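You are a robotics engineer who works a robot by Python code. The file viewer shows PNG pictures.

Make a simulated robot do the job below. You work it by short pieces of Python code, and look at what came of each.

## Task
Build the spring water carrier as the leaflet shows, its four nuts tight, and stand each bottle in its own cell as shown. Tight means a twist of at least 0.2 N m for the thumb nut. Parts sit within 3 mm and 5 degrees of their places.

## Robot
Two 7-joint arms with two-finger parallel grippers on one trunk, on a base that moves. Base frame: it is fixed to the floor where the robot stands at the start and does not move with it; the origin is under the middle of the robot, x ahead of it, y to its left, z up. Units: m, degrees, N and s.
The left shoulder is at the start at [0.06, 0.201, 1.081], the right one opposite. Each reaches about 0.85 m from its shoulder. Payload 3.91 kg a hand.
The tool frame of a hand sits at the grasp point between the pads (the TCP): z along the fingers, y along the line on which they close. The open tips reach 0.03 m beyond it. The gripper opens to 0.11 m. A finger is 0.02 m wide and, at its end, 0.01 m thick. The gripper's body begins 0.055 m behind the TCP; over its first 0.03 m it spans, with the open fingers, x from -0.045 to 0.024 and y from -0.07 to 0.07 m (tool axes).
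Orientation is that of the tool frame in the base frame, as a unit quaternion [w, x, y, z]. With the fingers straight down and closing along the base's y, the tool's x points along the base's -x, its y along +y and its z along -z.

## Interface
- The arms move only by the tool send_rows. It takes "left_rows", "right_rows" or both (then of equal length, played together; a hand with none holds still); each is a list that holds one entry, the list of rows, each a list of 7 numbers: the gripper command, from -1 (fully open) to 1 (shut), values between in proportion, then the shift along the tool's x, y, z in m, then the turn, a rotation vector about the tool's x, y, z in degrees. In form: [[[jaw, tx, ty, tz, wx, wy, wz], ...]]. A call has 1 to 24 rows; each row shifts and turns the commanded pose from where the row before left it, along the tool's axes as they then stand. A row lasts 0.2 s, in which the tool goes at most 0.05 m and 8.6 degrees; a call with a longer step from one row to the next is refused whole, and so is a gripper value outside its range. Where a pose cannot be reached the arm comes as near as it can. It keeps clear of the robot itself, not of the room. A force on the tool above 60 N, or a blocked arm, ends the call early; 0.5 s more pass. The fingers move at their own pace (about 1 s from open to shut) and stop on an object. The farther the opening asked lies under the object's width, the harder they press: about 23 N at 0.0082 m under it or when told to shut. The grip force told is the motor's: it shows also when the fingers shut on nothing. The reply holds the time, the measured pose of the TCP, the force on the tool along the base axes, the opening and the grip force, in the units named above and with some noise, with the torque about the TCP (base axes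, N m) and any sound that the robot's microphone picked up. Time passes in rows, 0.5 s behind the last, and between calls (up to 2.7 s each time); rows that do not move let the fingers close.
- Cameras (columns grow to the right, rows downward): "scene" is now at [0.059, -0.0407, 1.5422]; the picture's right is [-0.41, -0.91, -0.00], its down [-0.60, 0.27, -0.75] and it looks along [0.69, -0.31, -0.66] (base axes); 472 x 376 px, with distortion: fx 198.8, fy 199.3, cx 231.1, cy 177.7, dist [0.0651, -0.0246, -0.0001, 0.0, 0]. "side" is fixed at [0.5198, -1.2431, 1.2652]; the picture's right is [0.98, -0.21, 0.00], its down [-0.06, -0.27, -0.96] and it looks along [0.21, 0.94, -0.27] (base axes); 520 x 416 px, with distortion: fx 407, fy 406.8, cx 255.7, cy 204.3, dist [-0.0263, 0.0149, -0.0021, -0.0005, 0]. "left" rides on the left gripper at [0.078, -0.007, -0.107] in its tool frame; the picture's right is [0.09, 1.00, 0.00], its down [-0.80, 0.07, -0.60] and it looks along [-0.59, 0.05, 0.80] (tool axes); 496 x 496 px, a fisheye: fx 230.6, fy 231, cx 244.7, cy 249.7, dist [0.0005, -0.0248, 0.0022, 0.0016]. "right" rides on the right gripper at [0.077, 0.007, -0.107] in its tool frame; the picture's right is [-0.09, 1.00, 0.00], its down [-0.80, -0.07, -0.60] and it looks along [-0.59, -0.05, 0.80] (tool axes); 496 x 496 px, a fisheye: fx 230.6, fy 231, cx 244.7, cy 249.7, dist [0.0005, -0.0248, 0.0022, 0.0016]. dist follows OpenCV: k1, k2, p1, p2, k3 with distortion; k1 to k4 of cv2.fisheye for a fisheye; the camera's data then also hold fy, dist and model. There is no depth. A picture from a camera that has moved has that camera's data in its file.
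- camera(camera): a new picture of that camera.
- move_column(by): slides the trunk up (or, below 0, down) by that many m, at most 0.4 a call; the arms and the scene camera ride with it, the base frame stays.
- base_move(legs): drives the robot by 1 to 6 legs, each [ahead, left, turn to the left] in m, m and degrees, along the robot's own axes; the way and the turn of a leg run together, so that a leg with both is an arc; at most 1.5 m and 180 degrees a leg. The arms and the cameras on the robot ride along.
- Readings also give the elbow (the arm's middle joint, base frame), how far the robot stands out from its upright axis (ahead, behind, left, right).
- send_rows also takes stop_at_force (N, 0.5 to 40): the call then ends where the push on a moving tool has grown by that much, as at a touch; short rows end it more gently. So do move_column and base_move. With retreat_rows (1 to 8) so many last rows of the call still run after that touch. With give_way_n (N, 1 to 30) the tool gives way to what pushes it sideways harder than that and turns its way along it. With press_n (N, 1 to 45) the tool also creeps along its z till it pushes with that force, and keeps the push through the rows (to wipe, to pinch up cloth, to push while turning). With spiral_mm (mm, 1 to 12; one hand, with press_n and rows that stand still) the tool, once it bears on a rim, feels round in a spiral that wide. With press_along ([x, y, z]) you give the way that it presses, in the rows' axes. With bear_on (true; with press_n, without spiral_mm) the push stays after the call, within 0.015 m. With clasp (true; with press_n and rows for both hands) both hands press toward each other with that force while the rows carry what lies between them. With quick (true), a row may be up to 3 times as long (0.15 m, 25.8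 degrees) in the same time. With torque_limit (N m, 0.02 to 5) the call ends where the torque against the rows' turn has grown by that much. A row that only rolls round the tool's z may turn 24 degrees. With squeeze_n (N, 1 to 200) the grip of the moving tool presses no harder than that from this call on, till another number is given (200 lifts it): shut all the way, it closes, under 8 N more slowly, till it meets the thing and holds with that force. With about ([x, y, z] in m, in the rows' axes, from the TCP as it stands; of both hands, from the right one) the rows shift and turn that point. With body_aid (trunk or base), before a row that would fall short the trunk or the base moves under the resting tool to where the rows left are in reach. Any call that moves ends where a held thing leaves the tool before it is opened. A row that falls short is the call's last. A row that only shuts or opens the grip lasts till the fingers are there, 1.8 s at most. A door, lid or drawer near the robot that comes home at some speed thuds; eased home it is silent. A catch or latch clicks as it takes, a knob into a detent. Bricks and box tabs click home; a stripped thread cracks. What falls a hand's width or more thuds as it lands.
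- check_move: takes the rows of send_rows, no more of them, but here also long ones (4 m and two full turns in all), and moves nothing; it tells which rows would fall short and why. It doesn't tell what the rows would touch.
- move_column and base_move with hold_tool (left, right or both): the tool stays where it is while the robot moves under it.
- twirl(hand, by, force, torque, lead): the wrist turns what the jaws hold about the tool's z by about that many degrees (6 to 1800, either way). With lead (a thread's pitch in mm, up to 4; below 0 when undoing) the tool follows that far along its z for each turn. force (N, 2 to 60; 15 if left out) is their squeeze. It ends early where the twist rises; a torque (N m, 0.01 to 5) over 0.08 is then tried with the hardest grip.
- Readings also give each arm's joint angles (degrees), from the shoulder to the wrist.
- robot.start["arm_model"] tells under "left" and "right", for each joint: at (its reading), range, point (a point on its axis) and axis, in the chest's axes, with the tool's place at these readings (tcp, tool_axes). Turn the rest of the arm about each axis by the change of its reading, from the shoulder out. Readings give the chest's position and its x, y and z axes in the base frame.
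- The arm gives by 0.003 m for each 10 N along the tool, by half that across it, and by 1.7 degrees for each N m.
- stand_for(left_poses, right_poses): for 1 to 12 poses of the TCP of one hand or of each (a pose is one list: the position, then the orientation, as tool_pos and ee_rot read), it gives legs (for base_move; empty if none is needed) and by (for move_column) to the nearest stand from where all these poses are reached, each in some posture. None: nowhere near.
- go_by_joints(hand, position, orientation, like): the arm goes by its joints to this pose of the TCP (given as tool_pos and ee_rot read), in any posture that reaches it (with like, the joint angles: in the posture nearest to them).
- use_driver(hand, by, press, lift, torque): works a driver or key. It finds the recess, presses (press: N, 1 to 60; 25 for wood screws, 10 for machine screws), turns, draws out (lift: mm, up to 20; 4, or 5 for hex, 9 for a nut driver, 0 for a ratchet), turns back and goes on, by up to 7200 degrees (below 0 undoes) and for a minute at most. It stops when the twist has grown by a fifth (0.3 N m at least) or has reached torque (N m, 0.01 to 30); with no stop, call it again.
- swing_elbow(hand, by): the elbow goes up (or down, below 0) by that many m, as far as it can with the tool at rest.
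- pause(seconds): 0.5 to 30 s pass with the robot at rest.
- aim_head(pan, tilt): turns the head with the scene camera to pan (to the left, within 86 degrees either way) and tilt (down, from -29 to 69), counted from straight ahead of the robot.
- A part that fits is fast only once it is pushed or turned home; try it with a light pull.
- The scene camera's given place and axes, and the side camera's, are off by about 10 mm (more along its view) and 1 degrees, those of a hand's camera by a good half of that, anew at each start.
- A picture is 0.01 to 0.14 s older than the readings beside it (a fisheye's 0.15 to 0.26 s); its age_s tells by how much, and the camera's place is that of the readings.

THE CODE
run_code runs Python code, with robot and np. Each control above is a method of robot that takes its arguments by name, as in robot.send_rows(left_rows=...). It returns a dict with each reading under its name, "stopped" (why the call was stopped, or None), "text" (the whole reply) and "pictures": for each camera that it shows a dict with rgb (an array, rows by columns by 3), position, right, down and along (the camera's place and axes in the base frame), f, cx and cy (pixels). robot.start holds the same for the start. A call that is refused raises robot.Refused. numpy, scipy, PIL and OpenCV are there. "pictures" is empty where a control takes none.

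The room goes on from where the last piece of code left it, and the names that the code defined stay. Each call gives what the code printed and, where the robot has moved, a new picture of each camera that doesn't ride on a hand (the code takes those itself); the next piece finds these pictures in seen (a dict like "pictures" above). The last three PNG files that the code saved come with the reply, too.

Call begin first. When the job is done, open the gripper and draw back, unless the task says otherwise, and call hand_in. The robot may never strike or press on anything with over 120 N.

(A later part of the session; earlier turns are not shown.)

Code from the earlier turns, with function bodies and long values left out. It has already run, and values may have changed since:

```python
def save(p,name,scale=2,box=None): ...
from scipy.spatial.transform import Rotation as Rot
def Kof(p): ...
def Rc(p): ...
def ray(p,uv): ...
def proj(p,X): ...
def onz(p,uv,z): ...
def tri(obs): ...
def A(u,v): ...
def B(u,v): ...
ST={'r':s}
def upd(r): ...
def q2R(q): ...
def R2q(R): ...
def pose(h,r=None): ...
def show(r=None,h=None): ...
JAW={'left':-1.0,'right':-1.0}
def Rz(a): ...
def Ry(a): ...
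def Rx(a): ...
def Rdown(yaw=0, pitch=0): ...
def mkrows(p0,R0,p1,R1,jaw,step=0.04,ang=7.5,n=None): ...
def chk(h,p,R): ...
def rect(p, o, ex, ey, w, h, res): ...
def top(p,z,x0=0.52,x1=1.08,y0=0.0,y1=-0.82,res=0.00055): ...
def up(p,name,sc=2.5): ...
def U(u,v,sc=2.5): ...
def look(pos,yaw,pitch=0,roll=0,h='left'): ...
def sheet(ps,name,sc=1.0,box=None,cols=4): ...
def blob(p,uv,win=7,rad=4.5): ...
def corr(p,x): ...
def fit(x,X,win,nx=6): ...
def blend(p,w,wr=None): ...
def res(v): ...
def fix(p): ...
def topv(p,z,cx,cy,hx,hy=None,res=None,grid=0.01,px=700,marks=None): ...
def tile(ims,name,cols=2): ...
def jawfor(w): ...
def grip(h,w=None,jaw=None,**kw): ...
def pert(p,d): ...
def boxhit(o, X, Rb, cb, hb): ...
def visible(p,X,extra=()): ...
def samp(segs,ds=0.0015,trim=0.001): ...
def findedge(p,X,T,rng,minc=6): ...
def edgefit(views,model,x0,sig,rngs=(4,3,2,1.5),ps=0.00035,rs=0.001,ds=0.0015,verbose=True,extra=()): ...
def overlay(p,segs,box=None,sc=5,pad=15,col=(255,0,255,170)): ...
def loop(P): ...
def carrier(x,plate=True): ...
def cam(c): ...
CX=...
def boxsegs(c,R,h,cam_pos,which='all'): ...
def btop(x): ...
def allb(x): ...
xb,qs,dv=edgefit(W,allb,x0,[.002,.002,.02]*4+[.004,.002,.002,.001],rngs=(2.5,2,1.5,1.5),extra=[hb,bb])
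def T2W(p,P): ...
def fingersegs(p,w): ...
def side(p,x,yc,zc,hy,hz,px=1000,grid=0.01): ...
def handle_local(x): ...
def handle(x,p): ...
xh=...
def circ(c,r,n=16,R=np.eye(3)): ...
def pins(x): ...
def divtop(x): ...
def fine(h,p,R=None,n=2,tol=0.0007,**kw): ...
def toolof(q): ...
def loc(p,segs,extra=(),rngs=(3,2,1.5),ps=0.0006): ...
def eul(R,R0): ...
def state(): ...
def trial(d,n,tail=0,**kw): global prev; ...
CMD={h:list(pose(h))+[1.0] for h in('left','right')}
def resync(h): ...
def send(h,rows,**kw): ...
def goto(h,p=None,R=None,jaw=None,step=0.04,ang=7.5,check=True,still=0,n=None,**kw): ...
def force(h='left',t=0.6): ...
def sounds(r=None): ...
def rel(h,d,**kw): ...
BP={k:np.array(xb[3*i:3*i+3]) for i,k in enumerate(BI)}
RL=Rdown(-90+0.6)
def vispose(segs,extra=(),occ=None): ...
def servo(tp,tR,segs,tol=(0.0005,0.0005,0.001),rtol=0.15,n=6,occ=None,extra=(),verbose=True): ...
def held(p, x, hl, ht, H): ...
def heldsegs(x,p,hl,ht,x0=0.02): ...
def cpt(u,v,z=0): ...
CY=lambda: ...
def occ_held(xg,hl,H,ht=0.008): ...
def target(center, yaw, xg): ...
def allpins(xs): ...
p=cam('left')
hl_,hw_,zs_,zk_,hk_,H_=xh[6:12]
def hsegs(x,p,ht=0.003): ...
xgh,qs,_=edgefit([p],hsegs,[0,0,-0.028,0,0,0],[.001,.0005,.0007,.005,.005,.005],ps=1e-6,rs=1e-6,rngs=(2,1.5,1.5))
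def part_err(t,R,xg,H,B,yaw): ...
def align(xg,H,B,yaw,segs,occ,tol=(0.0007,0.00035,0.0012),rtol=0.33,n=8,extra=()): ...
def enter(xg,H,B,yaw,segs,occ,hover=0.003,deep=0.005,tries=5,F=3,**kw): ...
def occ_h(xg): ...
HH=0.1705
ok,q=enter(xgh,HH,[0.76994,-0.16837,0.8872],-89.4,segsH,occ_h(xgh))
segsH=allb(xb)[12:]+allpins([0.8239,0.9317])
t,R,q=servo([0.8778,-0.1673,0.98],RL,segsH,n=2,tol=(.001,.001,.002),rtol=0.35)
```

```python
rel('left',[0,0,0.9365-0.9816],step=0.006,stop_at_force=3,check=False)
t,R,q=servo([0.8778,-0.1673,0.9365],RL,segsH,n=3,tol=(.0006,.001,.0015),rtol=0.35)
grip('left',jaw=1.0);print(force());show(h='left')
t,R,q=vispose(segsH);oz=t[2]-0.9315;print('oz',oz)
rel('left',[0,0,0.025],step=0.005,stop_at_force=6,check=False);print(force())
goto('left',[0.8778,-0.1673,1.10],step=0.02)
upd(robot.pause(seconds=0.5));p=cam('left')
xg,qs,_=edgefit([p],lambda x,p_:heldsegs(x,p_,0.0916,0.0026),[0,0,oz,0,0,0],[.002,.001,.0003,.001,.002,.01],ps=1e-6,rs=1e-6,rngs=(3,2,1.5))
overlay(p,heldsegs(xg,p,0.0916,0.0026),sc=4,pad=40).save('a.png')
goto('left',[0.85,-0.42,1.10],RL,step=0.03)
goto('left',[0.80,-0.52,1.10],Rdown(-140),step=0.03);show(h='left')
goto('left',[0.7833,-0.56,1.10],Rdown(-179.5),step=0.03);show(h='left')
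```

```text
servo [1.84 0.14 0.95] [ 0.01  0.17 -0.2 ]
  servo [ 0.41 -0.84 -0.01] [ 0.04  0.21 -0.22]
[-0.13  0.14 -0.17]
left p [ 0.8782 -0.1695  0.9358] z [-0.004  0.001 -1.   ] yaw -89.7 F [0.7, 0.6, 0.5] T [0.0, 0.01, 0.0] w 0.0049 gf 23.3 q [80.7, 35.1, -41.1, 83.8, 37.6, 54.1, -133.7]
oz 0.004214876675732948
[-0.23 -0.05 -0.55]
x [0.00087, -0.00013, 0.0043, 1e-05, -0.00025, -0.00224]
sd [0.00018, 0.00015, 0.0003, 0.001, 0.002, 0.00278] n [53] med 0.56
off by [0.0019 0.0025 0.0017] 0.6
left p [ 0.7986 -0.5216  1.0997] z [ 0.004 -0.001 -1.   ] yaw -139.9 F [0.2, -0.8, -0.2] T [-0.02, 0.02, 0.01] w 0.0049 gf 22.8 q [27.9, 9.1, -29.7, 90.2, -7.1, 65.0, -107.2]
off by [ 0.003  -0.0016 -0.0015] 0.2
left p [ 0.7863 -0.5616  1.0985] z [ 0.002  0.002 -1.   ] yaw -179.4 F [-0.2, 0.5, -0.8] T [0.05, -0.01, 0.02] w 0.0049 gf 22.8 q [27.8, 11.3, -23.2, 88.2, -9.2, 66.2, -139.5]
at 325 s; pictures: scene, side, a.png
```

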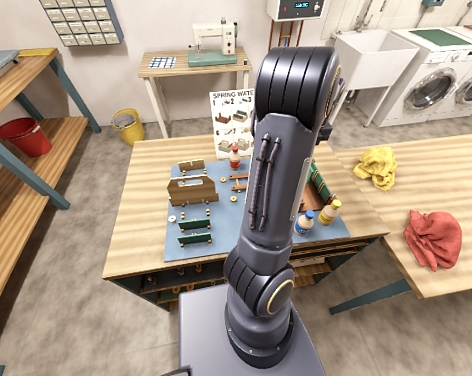

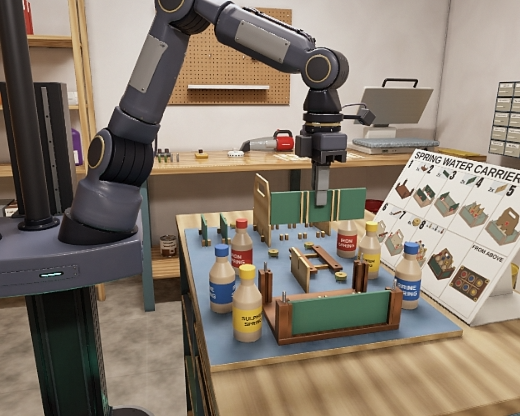

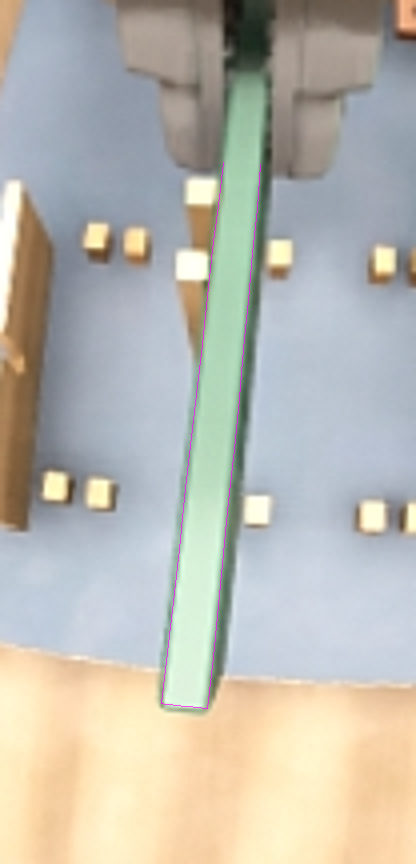

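```python
xg[5]=-0.001;xg[3:5]=0
oc=occ_held(xg,0.092,0.06)
goto('left',[0.7828,-0.5601,1.035],step=0.015)
ok,q=enter(xg,0.06,cpt(0,CX[5],CX[3]),CY()-180,carrier(CX),oc,tol=(0.0007,0.0004,0.0015))
def seat(xg,H,B,yaw,segs,occ,F=7,extra=()):
    # B: bottom centre when seated
    for k in range(4):
        t,R,q=vispose(segs,extra,occ); e,er,Rt=part_err(t,R,xg,H,B,yaw); print('seat',(e*1000).round(2),er.round(2),'F',force(),ST['r']['left_ft_torque'])
        if k>0 and (e[2]<0.0008 or k==3): break
        lat=-(Rt@np.array([e[0],e[1],0]))*0.5
        rel('left',lat+[0,0,-(e[2]+0.002)],step=0.002,stop_at_force=F,check=False)
    return e,q
if ok:
    e,q=seat(xg,0.06,cpt(0,CX[5],CX[9]),CY()-180,carrier(CX),oc)
overlay(q,carrier(CX),box=(100,200,420,470),sc=3.5).save('a.png')
```

```text
align [-0.93 -1.31 21.79] [ 0.17  0.03 -0.25]
  align [ 0.32 -1.48  4.1 ] [ 0.21 -0.01 -0.24]
  align [ 0.62 -0.47  0.95] [ 0.16 -0.   -0.22]
  align [-0.02  0.44 -0.03] [ 0.2  -0.01 -0.23]
  align [-0.45  0.28 -1.08] [ 0.18  0.02 -0.22]
STOPPED stopped in row 4 (left hand): the force on the tool changed by as much as was asked; the commanded pose now lies on the row's line, as far along as the tool got
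try 0 at [-0.17  1.04 -0.34] [ 0.2   0.01 -0.2 ] F [-0.14  0.18 -0.69] T [0.0, -0.04, 0.01]
  align [ 0.29  0.93 -0.47] [ 0.19 -0.03 -0.22]
  align [-0.68  0.24  0.07] [ 0.19 -0.01 -0.21]
STOPPED stopped in row 8 (left hand): the force on the tool changed by as much as was asked; the commanded pose now lies on the row's line, as far along as the tool got
try 1 at [-0.1   0.13 -1.63] [ 0.32 -0.08 -0.15] F [ 0.06  0.36 -0.2 ] T [0.01, 0.08, -0.01]
  align [ 0.15 -0.03 -2.44] [ 0.17  0.03 -0.19]
  align [-0.21  0.72 -1.13] [ 0.16 -0.01 -0.22]
  align [0.62 0.75 0.85] [ 0.25  0.01 -0.22]
  align [-0.07 -0.59  0.88] [ 0.17  0.02 -0.24]
  align [-0.77 -0.49  0.24] [ 0.2  -0.01 -0.25]
  align [-1.3   0.39 -0.78] [ 0.23 -0.01 -0.21]
  align [ 0.26 -0.62 -0.31] [ 0.21  0.03 -0.23]
  align [-0.37  0.35 -0.28] [ 0.22 -0.02 -0.25]
try 2 at [-0.39  0.06 -4.69] [ 0.18  0.13 -0.18] F [ 1.31  0.43 -0.14] T [-0.01, -0.01, 0.0]
seat [-0.39  0.09 57.  ] [ 0.18  0.13 -0.18] F [ 1.26  0.17 -0.52] [0.0, -0.07, 0.0]
STOPPED stopped in row 6 (left hand): the force on the tool changed by as much as was asked; the commanded pose now lies on the row's line, as far along as the tool got
seat [ 0.47 -0.26  0.9 ] [ 0.14  0.03 -0.2 ] F [ 0.4  -0.7  -0.36] [-0.02, 0.03, -0.02]
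STOPPED stopped in row 2 (left hand): the force on the tool changed by as much as was asked; the commanded pose now lies on the row's line, as far along as the tool got
seat [ 0.62 -0.21  0.9 ] [ 0.15  0.02 -0.21] F [-0.42 -0.53 -0.37] [0.03, -0.01, -0.01]
STOPPED stopped in row 2 (left hand): the force on the tool changed by as much as was asked; the commanded pose now lies on the row's line, as far along as the tool got
seat [-0.25 -0.22  0.87] [ 0.1  -0.01 -0.2 ] F [-0.14 -0.11 -0.4 ] [-0.02, -0.04, -0.01]
at 366 s; pictures: scene, side, a.png
```

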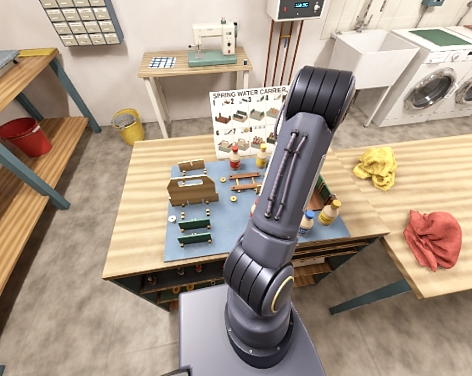

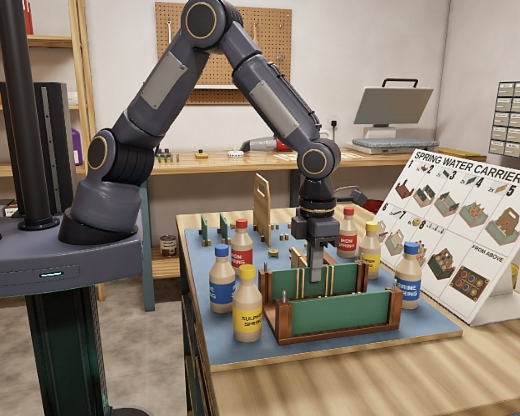

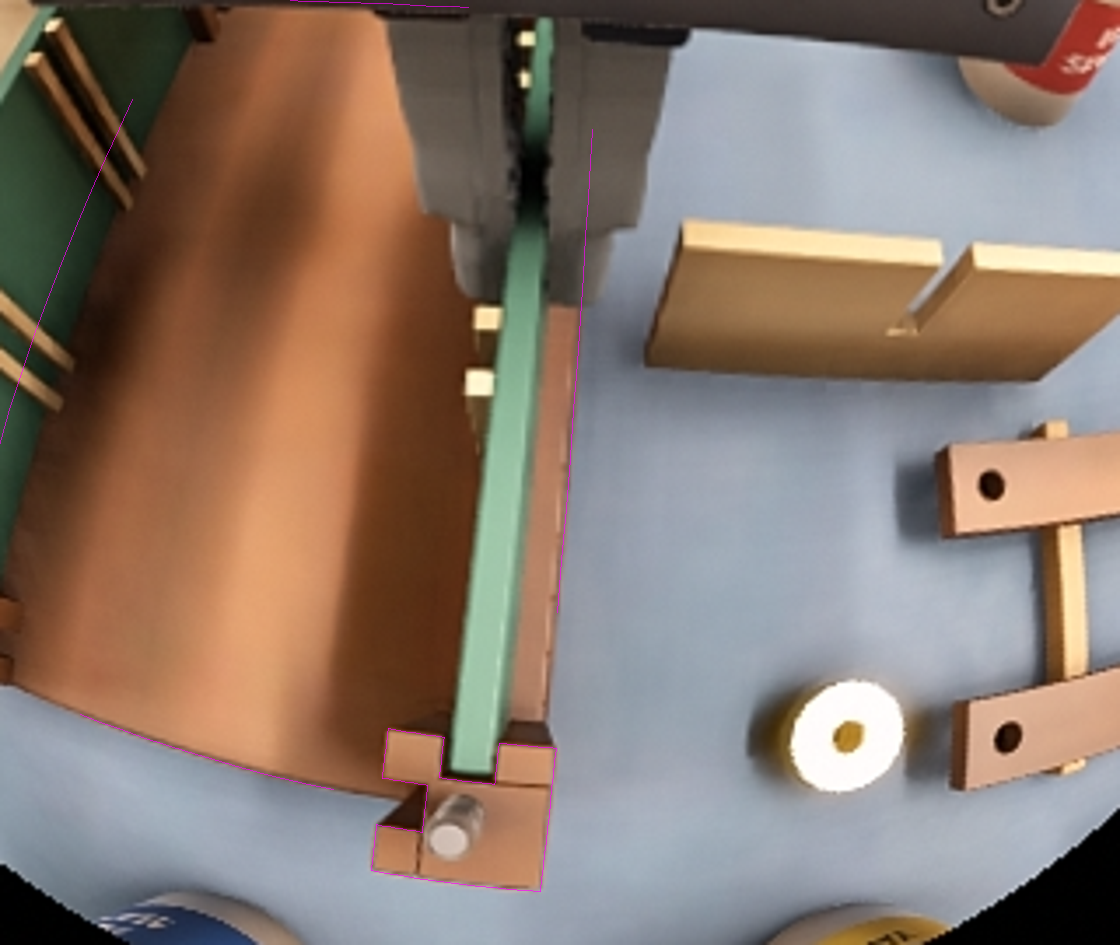

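```python
grip('left',0.014);rel('left',[0,0,0.04],step=0.008,check=False);rel('left',[0,0,0.06],check=False)
grip('left',0.025)
def refit(views,extra=(),plate=False,more=None,rngs=(3,2,1.5)):
    global CX
    def m(x):
        v=CX.copy();v[:3]=x; return carrier(v,plate)
    x,qs,dv=edgefit(views,m,CX[:3],[.002,.002,.01],rngs=rngs,extra=extra,verbose=False)
    print('carrier moved',((x-CX[:3])*[1000,1000,57.3]).round(2)); CX[:3]=x; return qs
v1=look([0.80,-0.62,1.06],-179);v2=look([0.785,-0.66,1.06],-90)
qs=refit([v1,v2]);overlay(qs[1],carrier(CX),sc=4).save('a.png')
goto('left',[0.70,-0.40,1.10],RL,step=0.03)
print(chk('left',[0.6621,-0.1485,1.10],RL))
goto('left',[0.6619,-0.1485,1.10],RL,step=0.03);show(h='left');print(ST['r']['left_elbow'])
print(chk('left',[0.6621,-0.1485,0.9365],RL))
```

```text
146 [ 0.7977 -0.6192  1.0579] 0.5 [28.3, 22.4, -21.9, 80.8, -5.5, 63.3, -137.9]
147 [ 0.7874 -0.6603  1.0602] 0.4 [13.7, 29.4, -39.3, 75.4, 5.0, 66.2, -51.2]
carrier moved [ 0.09 -1.16  0.1 ]
every row is in reach
left p [ 0.6631 -0.1488  1.1004] z [-0.001 -0.001 -1.   ] yaw -89.7 F [0.5, 0.1, 0.0] T [0.01, 0.0, 0.0] w 0.0248 gf 0.0 q [25.7, -54.6, -54.9, 115.3, -48.0, 81.0, -76.9]
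[0.3627, -0.0818, 1.355]
every row is in reach
at 380 s; pictures: scene, side, a.png
```

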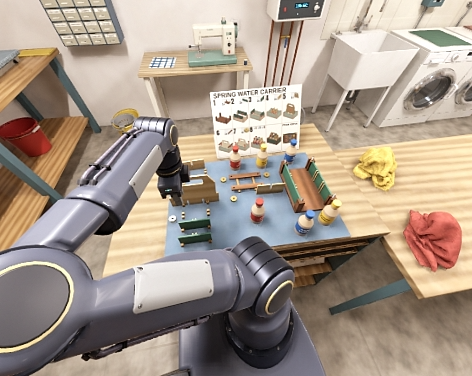

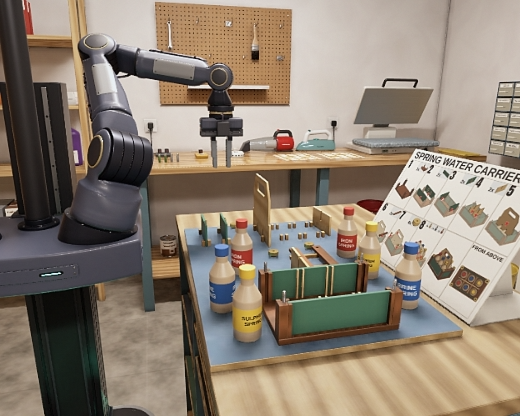

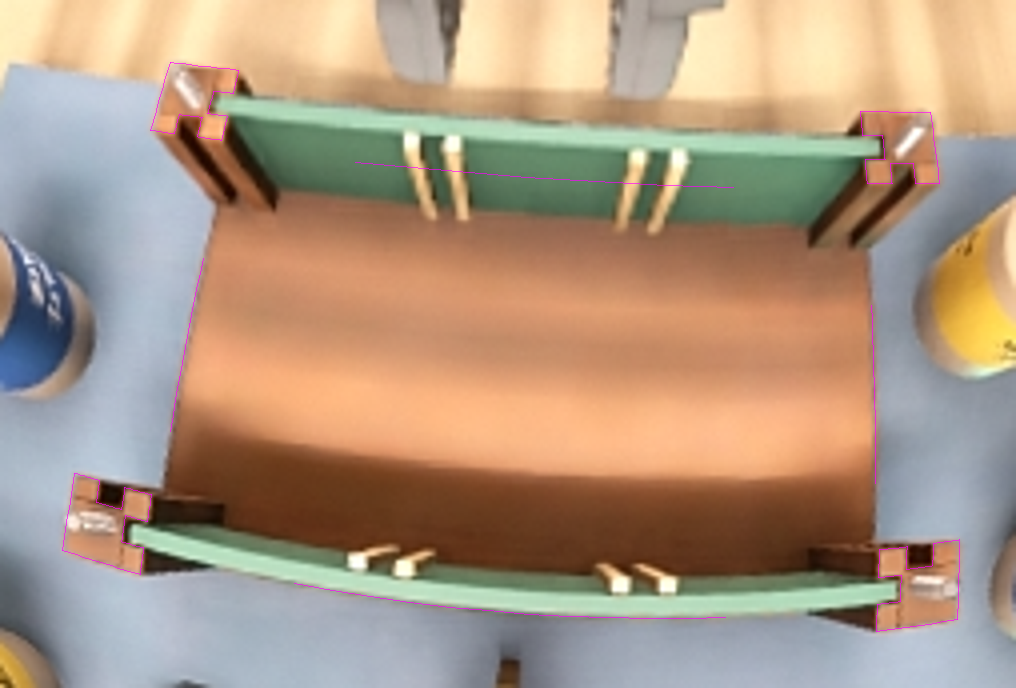

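```python
def pick_board(c,yaw,off,segs,hl,ht=0.0026,depth=0.025,up_to=1.10,zt=0.9315,w=0.025,n=3):
    R=Rdown(yaw); g=np.array([c[0],c[1],zt+0.03-depth])+R[:,0]*off
    grip('left',w)
    goto('left',g+[0,0,0.045],R,step=0.02,check=False)
    t,R_,q=servo(g+[0,0,0.045],R,segs,n=2,tol=(.0012,.0012,.003),rtol=0.35)
    rel('left',g-t,step=0.006,stop_at_force=3,check=False)
    if ST['r']['stopped']: return None
    t,R_,q=servo(g,R,segs,n=n,tol=(.0006,.001,.0015),rtol=0.35)
    grip('left',jaw=1.0);print(force());show(h='left')
    t,R_,q=vispose(segs);oz=t[2]-zt; ox=(R_.T@(np.array([c[0],c[1],zt])-t))[0]; print('ox,oz',ox,oz)
    rel('left',[0,0,0.025],step=0.005,stop_at_force=6,check=False);print(force())
    p0=CMD['left'][0];goto('left',[p0[0],p0[1],up_to],step=0.02,check=False)
    upd(robot.pause(seconds=0.5));p=cam('left')
    def m(x,p_):
        c_,R=held(p_,x,0,0,0); P=lambda a,b,z=0: c_+R@np.array([a,b,z]); x0=off+0.016
        return [(P(x0,ht),P(hl,ht)),(P(x0,-ht),P(hl,-ht)),(P(hl,-ht),P(hl,ht))]
    xg,qs,_=edgefit([p],m,[ox,0,oz,0,0,0],[.001,.0005,.0003,.001,.002,.002],ps=1e-6,rs=1e-6,rngs=(3,2,1.5))
    overlay(p,m(xg,p),sc=4,pad=50).save('a.png'); xg[3:5]=0
    return xg
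segsE=allb(xb)[:8]+allpins([0.716])
xg=pick_board(BP['E2'],-89.4,0.021,segsE,0.05374)
```

```text
servo [ 0.97 -3.07  0.13] [-0.11  0.3   0.18]
  servo [-0.7   1.41  0.45] [-0.14 -0.32  0.17]
  servo [-1.15  1.17 -0.81] [ 0.1  -0.12  0.  ]
  servo [-0.77  0.22  0.06] [ 0.05 -0.12 -0.02]
  servo [-0.11 -0.75 -0.09] [ 0.08 -0.13  0.  ]
[ 0.47 -0.48  0.76]
left p [ 0.6606 -0.1495  0.9379] z [ 0.001  0.001 -1.   ] yaw -89.4 F [0.5, -0.5, 0.6] T [0.01, -0.05, 0.01] w 0.0047 gf 22.7 q [9.1, -59.4, -86.0, 125.4, -72.0, 57.5, -64.6]
ox,oz -0.01988725389953044 0.004537224549710728
[-0.14 -0.06 -0.29]
x [-0.01911, -0.00017, 0.0046, 0.0, -0.00014, -0.00023]
sd [0.00022, 0.00012, 0.0003, 0.001, 0.002, 0.00196] n [25] med 0.37
at 395 s; pictures: scene, side, a.png
```

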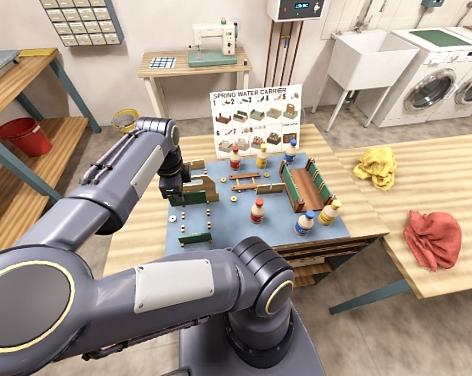

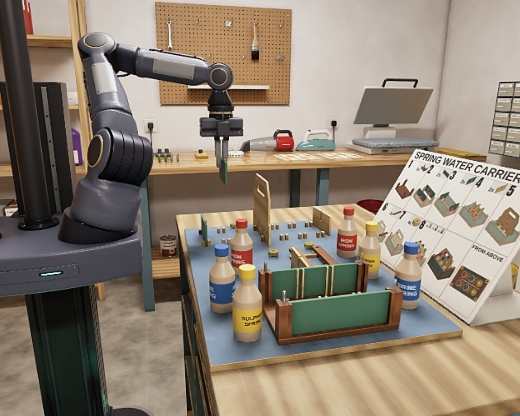

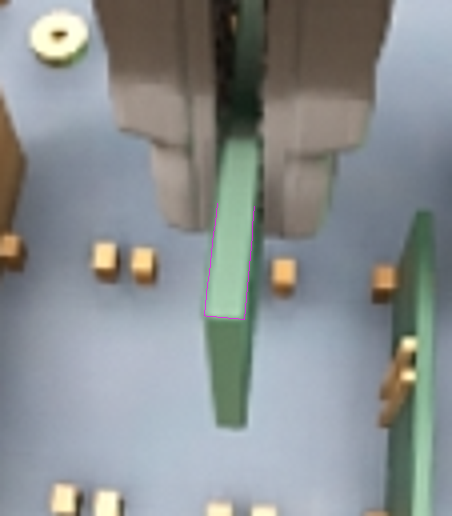

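```python
xg[0]=-0.0195
def rel_pose(xg,H,B,yaw):
    R=Rdown(yaw); return np.array(B)-R@(np.array(xg[:3])+[0,0,H]),R
def cmodel(longs=True,ends=()):
    S=carrier(CX,False); 
    for sg in(-1,1):
        if sg not in ends: S.append((cpt(sg*(CX[4]+CX[6]),-0.03,CX[9]),cpt(sg*(CX[4]+CX[6]),0.03,CX[9])))
    return S
def cboxes(ends=()):
    R=Rz(CY()); o=[(R,cpt(0,sg*CX[5],0.912),np.array([0.088,0.003,0.0305])) for sg in(-1,1)]
    o+=[(R,cpt(sg*CX[4],0,0.912),np.array([0.003,0.05,0.0305])) for sg in ends]
    return o
goto('left',[0.68,-0.36,1.10],step=0.03)
goto('left',[0.78,-0.50,1.10],Rdown(0),step=0.03)
BH=0.0608
tp_,tR_=rel_pose(xg,BH,cpt(CX[4],0,CX[3]+0.025),CY()+90)
goto('left',[tp_[0],tp_[1],1.10],tR_,step=0.03);show(h='left')
goto('left',tp_,tR_,step=0.015)
oc=occ_held(xg,0.054,BH)
t,R,q=vispose(cmodel(),cboxes(),oc);print(part_err(t,R,xg,BH,cpt(CX[4],0,CX[3]),CY()+90)[:2])
overlay(q,cmodel(),box=(60,200,440,490),sc=3).save('a.png')
```

```text
left p [ 0.8805 -0.6422  1.0992] z [-0.004 -0.001 -1.   ] yaw 90.3 F [-0.4, -0.6, -0.1] T [0.0, 0.03, 0.0] w 0.0047 gf 23.1 q [26.1, 37.0, -44.6, 52.4, 15.6, 81.1, 117.2]
(array([-0.0026,  0.0004,  0.0222]), array([ 0.163 , -0.0127,  0.258 ]))
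at 406 s; pictures: scene, side, a.png
```

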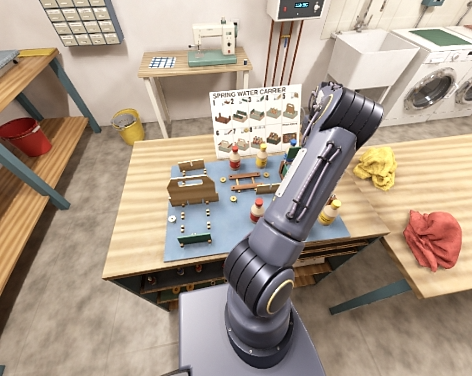

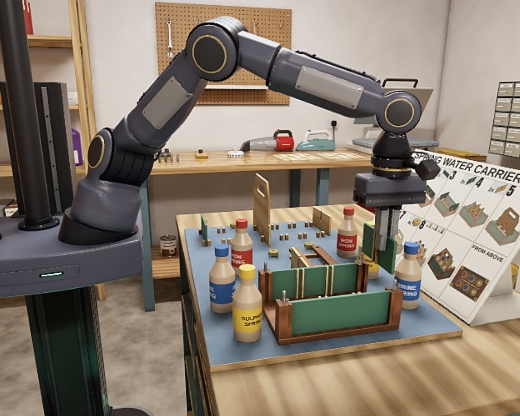

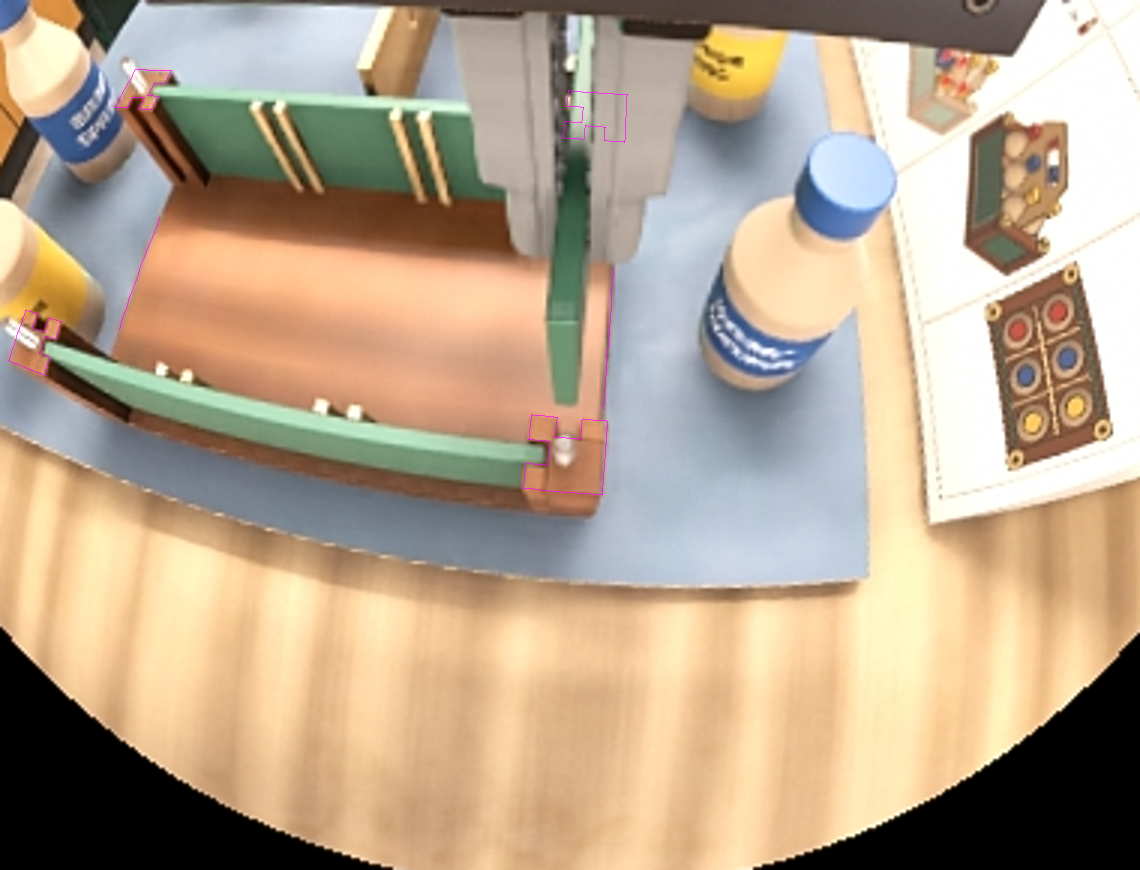

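```python
def seat(xg,H,B,yaw,segs,occ,F=7,extra=()):
    last=None
    for k in range(4):
        t,R,q=vispose(segs,extra,occ); e,er,Rt=part_err(t,R,xg,H,B,yaw); print('seat',(e*1000).round(2),er.round(2),'F',force(),ST['r']['left_ft_torque'])
        if k>0 and (e[2]<0.0012 or k==3): break
        lat=-(Rt@np.array([e[0],e[1],0]))*0.5
        rel('left',lat+[0,0,-(e[2]+0.002)],step=0.002,stop_at_force=F,check=False)
    return e,q
ok,q=enter(xg,BH,cpt(CX[4],0,CX[3]),CY()+90,cmodel(),oc,tol=(0.0007,0.0004,0.0015),extra=cboxes())
if ok:
    e,q=seat(xg,BH,cpt(CX[4],0,CX[9]),CY()+90,cmodel(),oc,extra=cboxes())
overlay(q,cmodel(),box=(60,200,440,490),sc=3).save('a.png')
```

```text
align [-2.59  0.37 19.29] [ 0.16 -0.01  0.26]
  align [1.04 0.47 2.87] [ 0.23 -0.    0.25]
  align [-0.11 -0.69  0.1 ] [ 0.2  -0.    0.25]
  align [ 0.5   0.57 -0.03] [ 0.17 -0.07  0.27]
  align [-0.66  0.7  -0.03] [ 0.18 -0.06  0.25]
  align [ 0.31  0.04 -0.23] [0.16 0.03 0.24]
STOPPED stopped in row 8 (left hand): the force on the tool changed by as much as was asked; the commanded pose now lies on the row's line, as far along as the tool got
try 0 at [-0.28  0.38 -2.58] [0.23 0.05 0.15] F [ 0.3  -1.1  -0.61] T [-0.03, -0.02, 0.02]
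seat [-0.31  0.4  59.13] [0.23 0.04 0.15] F [ 0.44 -0.56 -0.55] [-0.03, -0.04, 0.0]
seat [-0.37  0.12  0.25] [-0.02 -0.03  0.16] F [-1.16  0.65  6.38] [-0.01, 0.05, 0.0]
at 425 s; pictures: scene, side, a.png
```

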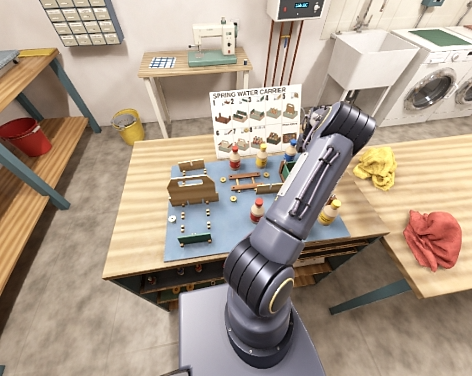

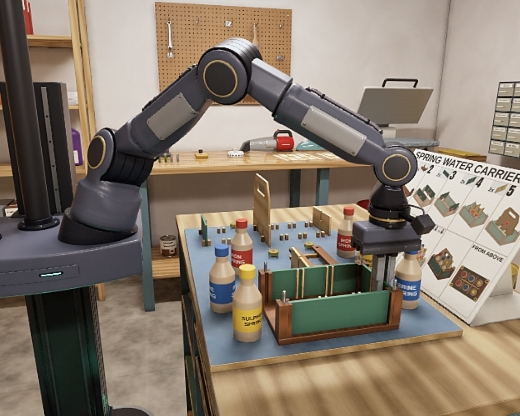

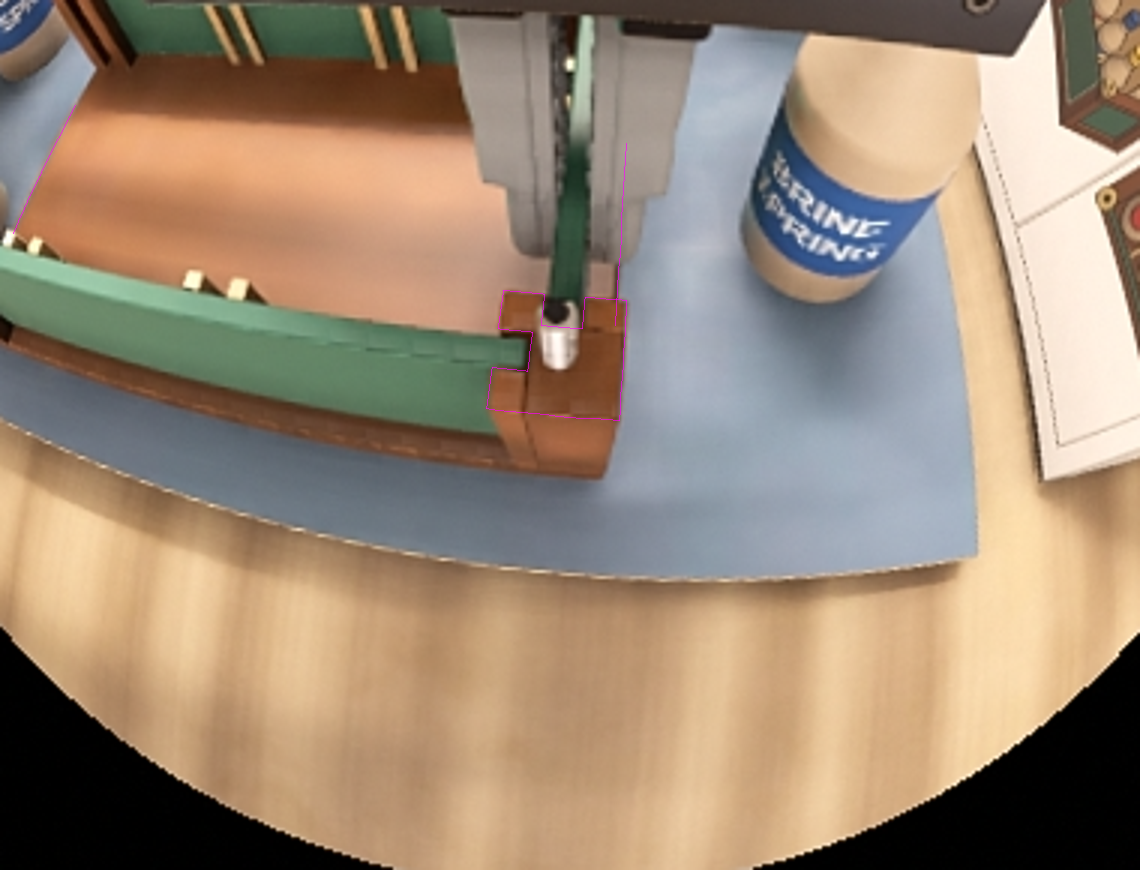

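```python
grip('left',0.018);rel('left',[0,0,0.04],step=0.008,check=False);rel('left',[0,0,0.07],check=False)
v1=look([0.80,-0.60,1.07],80);v2=look([0.77,-0.62,1.07],0)
qs=refit([v1,v2]);overlay(qs[0],carrier(CX,False),sc=4).save('b.png')
goto('left',[0.68,-0.38,1.10],RL,step=0.03)
print(chk('left',[0.6084,-0.149,1.10],RL))
goto('left',[0.6084,-0.149,1.10],RL,step=0.03);show(h='left');print(ST['r']['left_elbow'])
print(chk('left',[0.6084,-0.149,0.9365],RL))
```

```text
165 [ 0.8    -0.6026  1.0693] 0.2 [12.3, 24.0, -46.6, 82.4, 6.1, 64.1, 111.6]
166 [ 0.7702 -0.6195  1.0691] 0.3 [17.8, 20.1, -30.6, 85.2, -4.5, 62.9, 43.2]
carrier moved [-0.37 -0.08  0.07]
off by [ 0.0007  0.0016 -0.0026] 0.5
every row is in reach
left p [ 0.6088 -0.1508  1.0983] z [-0.003 -0.    -1.   ] yaw -89.4 F [-0.9, 0.4, 0.1] T [0.03, 0.02, 0.01] w 0.0179 gf 0.1 q [36.9, -58.5, -50.1, 123.0, -45.9, 80.6, -80.0]
[0.3046, -0.1023, 1.3566]
every row is in reach
at 440 s; pictures: scene, side, b.png
```

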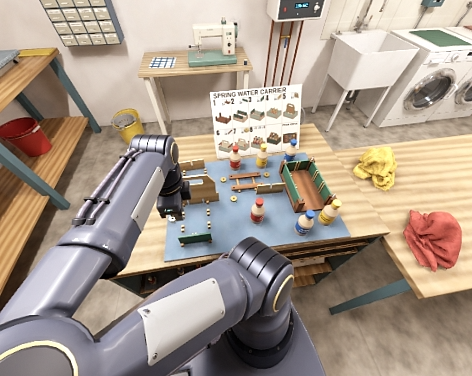

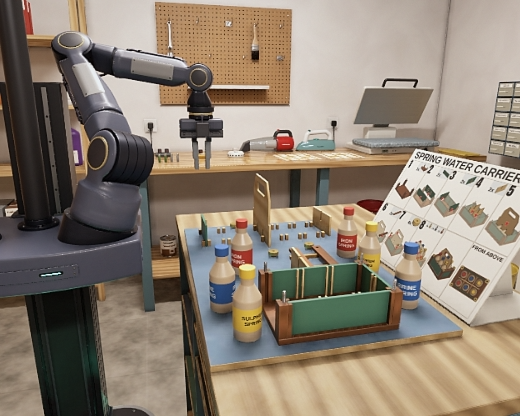

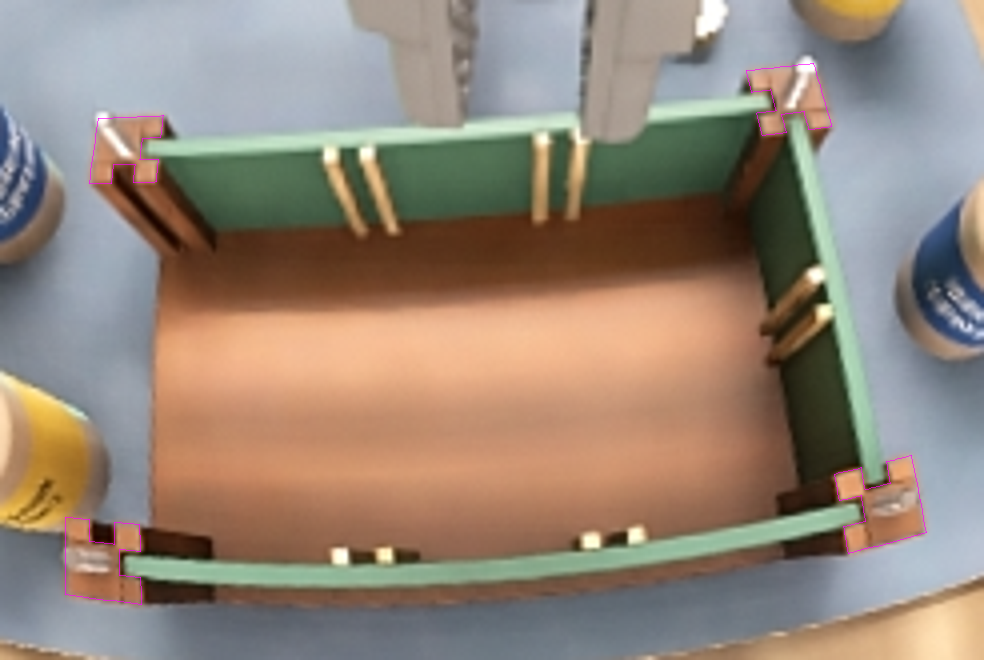

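```python
r=upd(robot.swing_elbow(hand='left',by=0.08));print(r['left_elbow'],r['left_joint angles'],r['stopped']);resync('left')
segsE=allb(xb)[:4]+allpins([0.6621,0.716])
xg=pick_board(BP['E1'],-89.4,0.021,segsE,0.05374)
xg[0]-=0.0003
goto('left',[0.67,-0.36,1.10],step=0.03)
tp_,tR_=rel_pose(xg,BH,cpt(-CX[4],0,CX[3]+0.025),CY()-90)
goto('left',[tp_[0],tp_[1],1.10],tR_,step=0.03);show(h='left')
goto('left',tp_,tR_,step=0.015)
oc=occ_held(xg,0.054,BH)
t,R,q=vispose(cmodel(ends=(1,)),cboxes((1,)),oc);print(part_err(t,R,xg,BH,cpt(-CX[4],0,CX[3]),CY()-90)[:2])
overlay(q,cmodel(ends=(1,)),box=(60,200,440,490),sc=3).save('b.png')
```

```text
[0.3327, -0.21, 1.437] [56.0, -40.1, -52.7, 123.0, -28.0, 65.2, -101.0] None
  servo [ 2.96  0.77 -0.76] [ 0.   -0.29  0.01]
  servo [-0.17 -0.27 -0.73] [-0.02 -0.29  0.01]
  servo [-0.69  0.25  0.47] [ 0.   -0.23 -0.02]
  servo [-0.58  0.41  0.23] [ 0.03  0.2  -0.01]
[ 0.24 -0.19  0.4 ]
left p [ 0.6069 -0.1486  0.9368] z [ 0.  0. -1.] yaw -89.4 F [-0.2, 0.2, -0.4] T [0.0, -0.05, -0.03] w 0.005 gf 23.2 q [16.3, -31.0, -104.0, 133.2, -42.6, 27.4, -92.8]
ox,oz -0.021647080722697262 0.00506897667843087
[-0.14 -0.15 -0.11]
x [-0.02095, -0.00013, 0.00513, 0.0, -0.00013, -0.00019]
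sd [0.00022, 0.00012, 0.0003, 0.001, 0.002, 0.00196] n [25] med 0.35
resync [1.3 3.5 1.7] [-0.0305  0.0983 -0.0719]
off by [0.0013 0.0035 0.0017] 0.1
left p [ 0.6847 -0.6039  1.0994] z [-0.004  0.001 -1.   ] yaw -89.4 F [0.1, 0.1, -0.8] T [0.02, -0.03, 0.01] w 0.005 gf 23.1 q [38.9, 6.7, 8.3, 99.4, -19.9, 64.9, -25.8]
(array([-0.0008,  0.0005,  0.0227]), array([-0.207 ,  0.2101, -0.0071]))
at 462 s; pictures: scene, side, a.png, b.png
```

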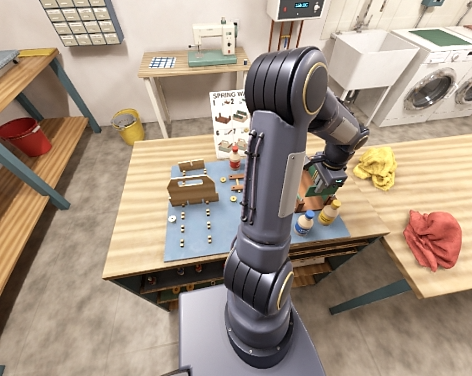

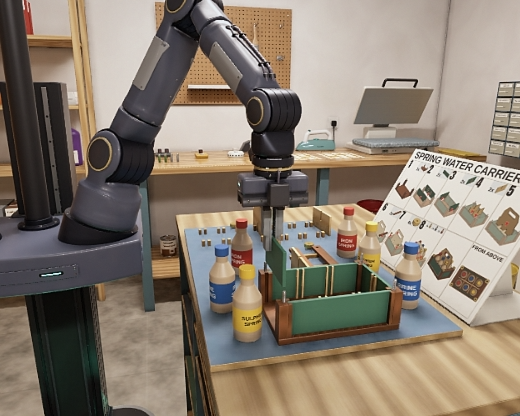

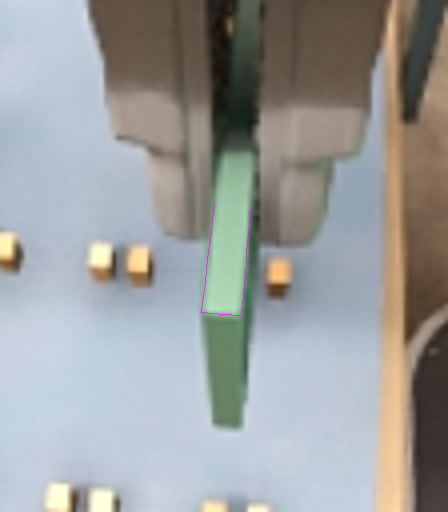

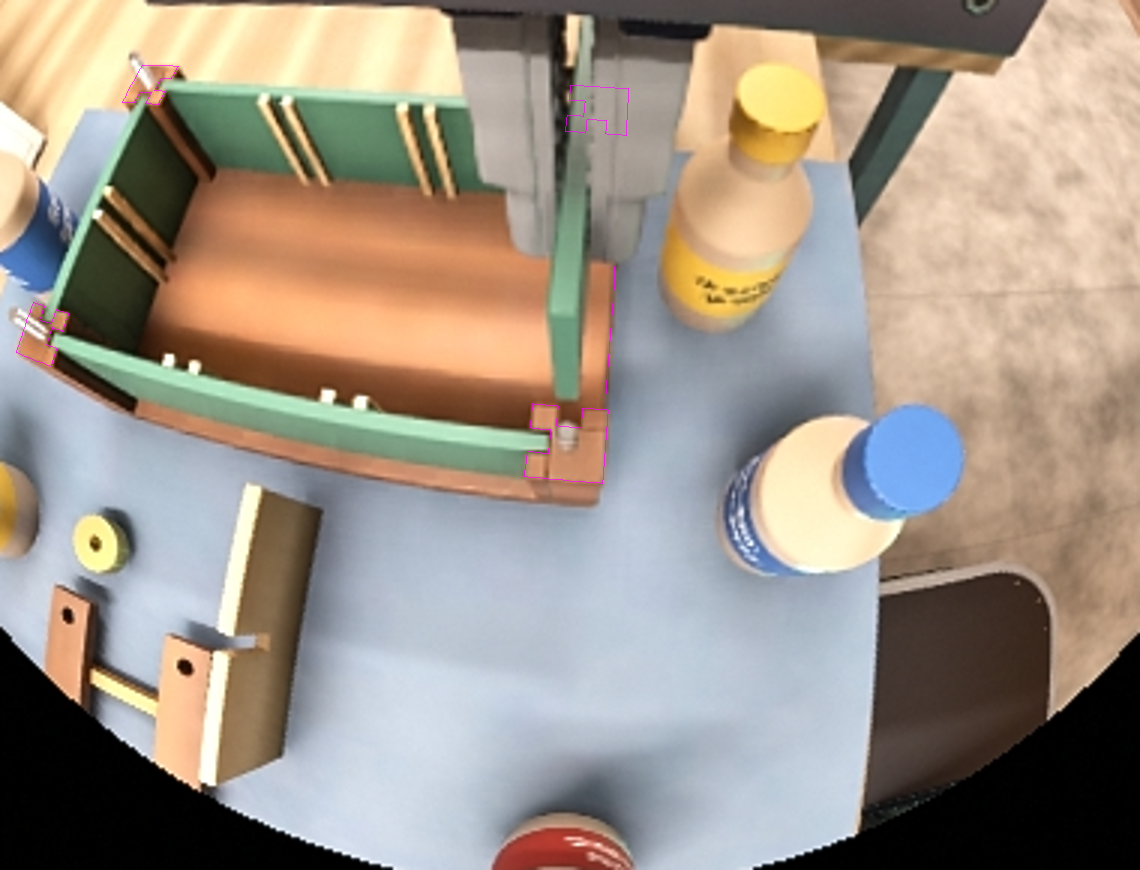

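```python
cm=cmodel(ends=(1,));cb=cboxes((1,))
ok,q=enter(xg,BH,cpt(-CX[4],0,CX[3]),CY()-90,cm,oc,tol=(0.0007,0.0004,0.0015),extra=cb)
if ok:
    e,q=seat(xg,BH,cpt(-CX[4],0,CX[9]),CY()-90,cm,oc,extra=cb)
    overlay(q,cm,box=(60,200,440,490),sc=3).save('a.png')
    if e[2]<0.0015:
        grip('left',0.018);rel('left',[0,0,0.04],step=0.008,check=False);rel('left',[0,0,0.05],check=False)
        v1=look([0.783,-0.66,1.03],-90);v2=look([0.79,-0.60,1.03],-179);v3=look([0.783,-0.60,1.03],-90)
        qs=refit([v1,v2,v3]);topv(qs[0],0.943,0.784,-0.62,0.12,0.08,grid=0.01,px=1100).save('b.png')
```

```text
align [-0.84  0.5  19.74] [-0.21  0.21 -0.01]
  align [-0.78 -0.1   0.2 ] [-0.19  0.22  0.  ]
  align [ 0.59 -1.16  0.88] [-0.2   0.19  0.04]
  align [ 0.56 -0.35  0.85] [-0.21  0.19  0.04]
try 0 at [ 0.13  0.36 -4.71] [-0.21  0.23  0.04] F [ 0.15  0.3  -0.54] T [0.01, -0.04, 0.0]
seat [ 0.12  0.37 56.99] [-0.21  0.23  0.04] F [-0.32 -0.21  0.03] [0.01, -0.01, -0.01]
seat [ 0.18 -0.42  0.42] [-0.2   0.09  0.07] F [-0.59  0.49  7.05] [0.03, 0.0, -0.01]
resync [ 2.5 -3.8  0.8] [-0.081   0.4052 -0.    ]
181 [ 0.7852 -0.6639  1.0312] 0.3 [44.7, 27.4, 7.8, 77.8, -21.3, 63.9, -33.2]
resync [-2.6  3.1 -2.1] [ 0.003  -0.3437  0.0313]
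182 [ 0.7875 -0.5971  1.0277] 0.4 [63.6, 21.4, 23.6, 88.5, -27.0, 60.0, -122.8]
183 [ 0.7848 -0.5986  1.0302] 0.2 [50.6, 20.0, 7.2, 88.5, -19.7, 58.9, -38.8]
carrier moved [ 0.54 -0.43  0.03]
at 491 s; pictures: scene, side, a.png, b.png
```

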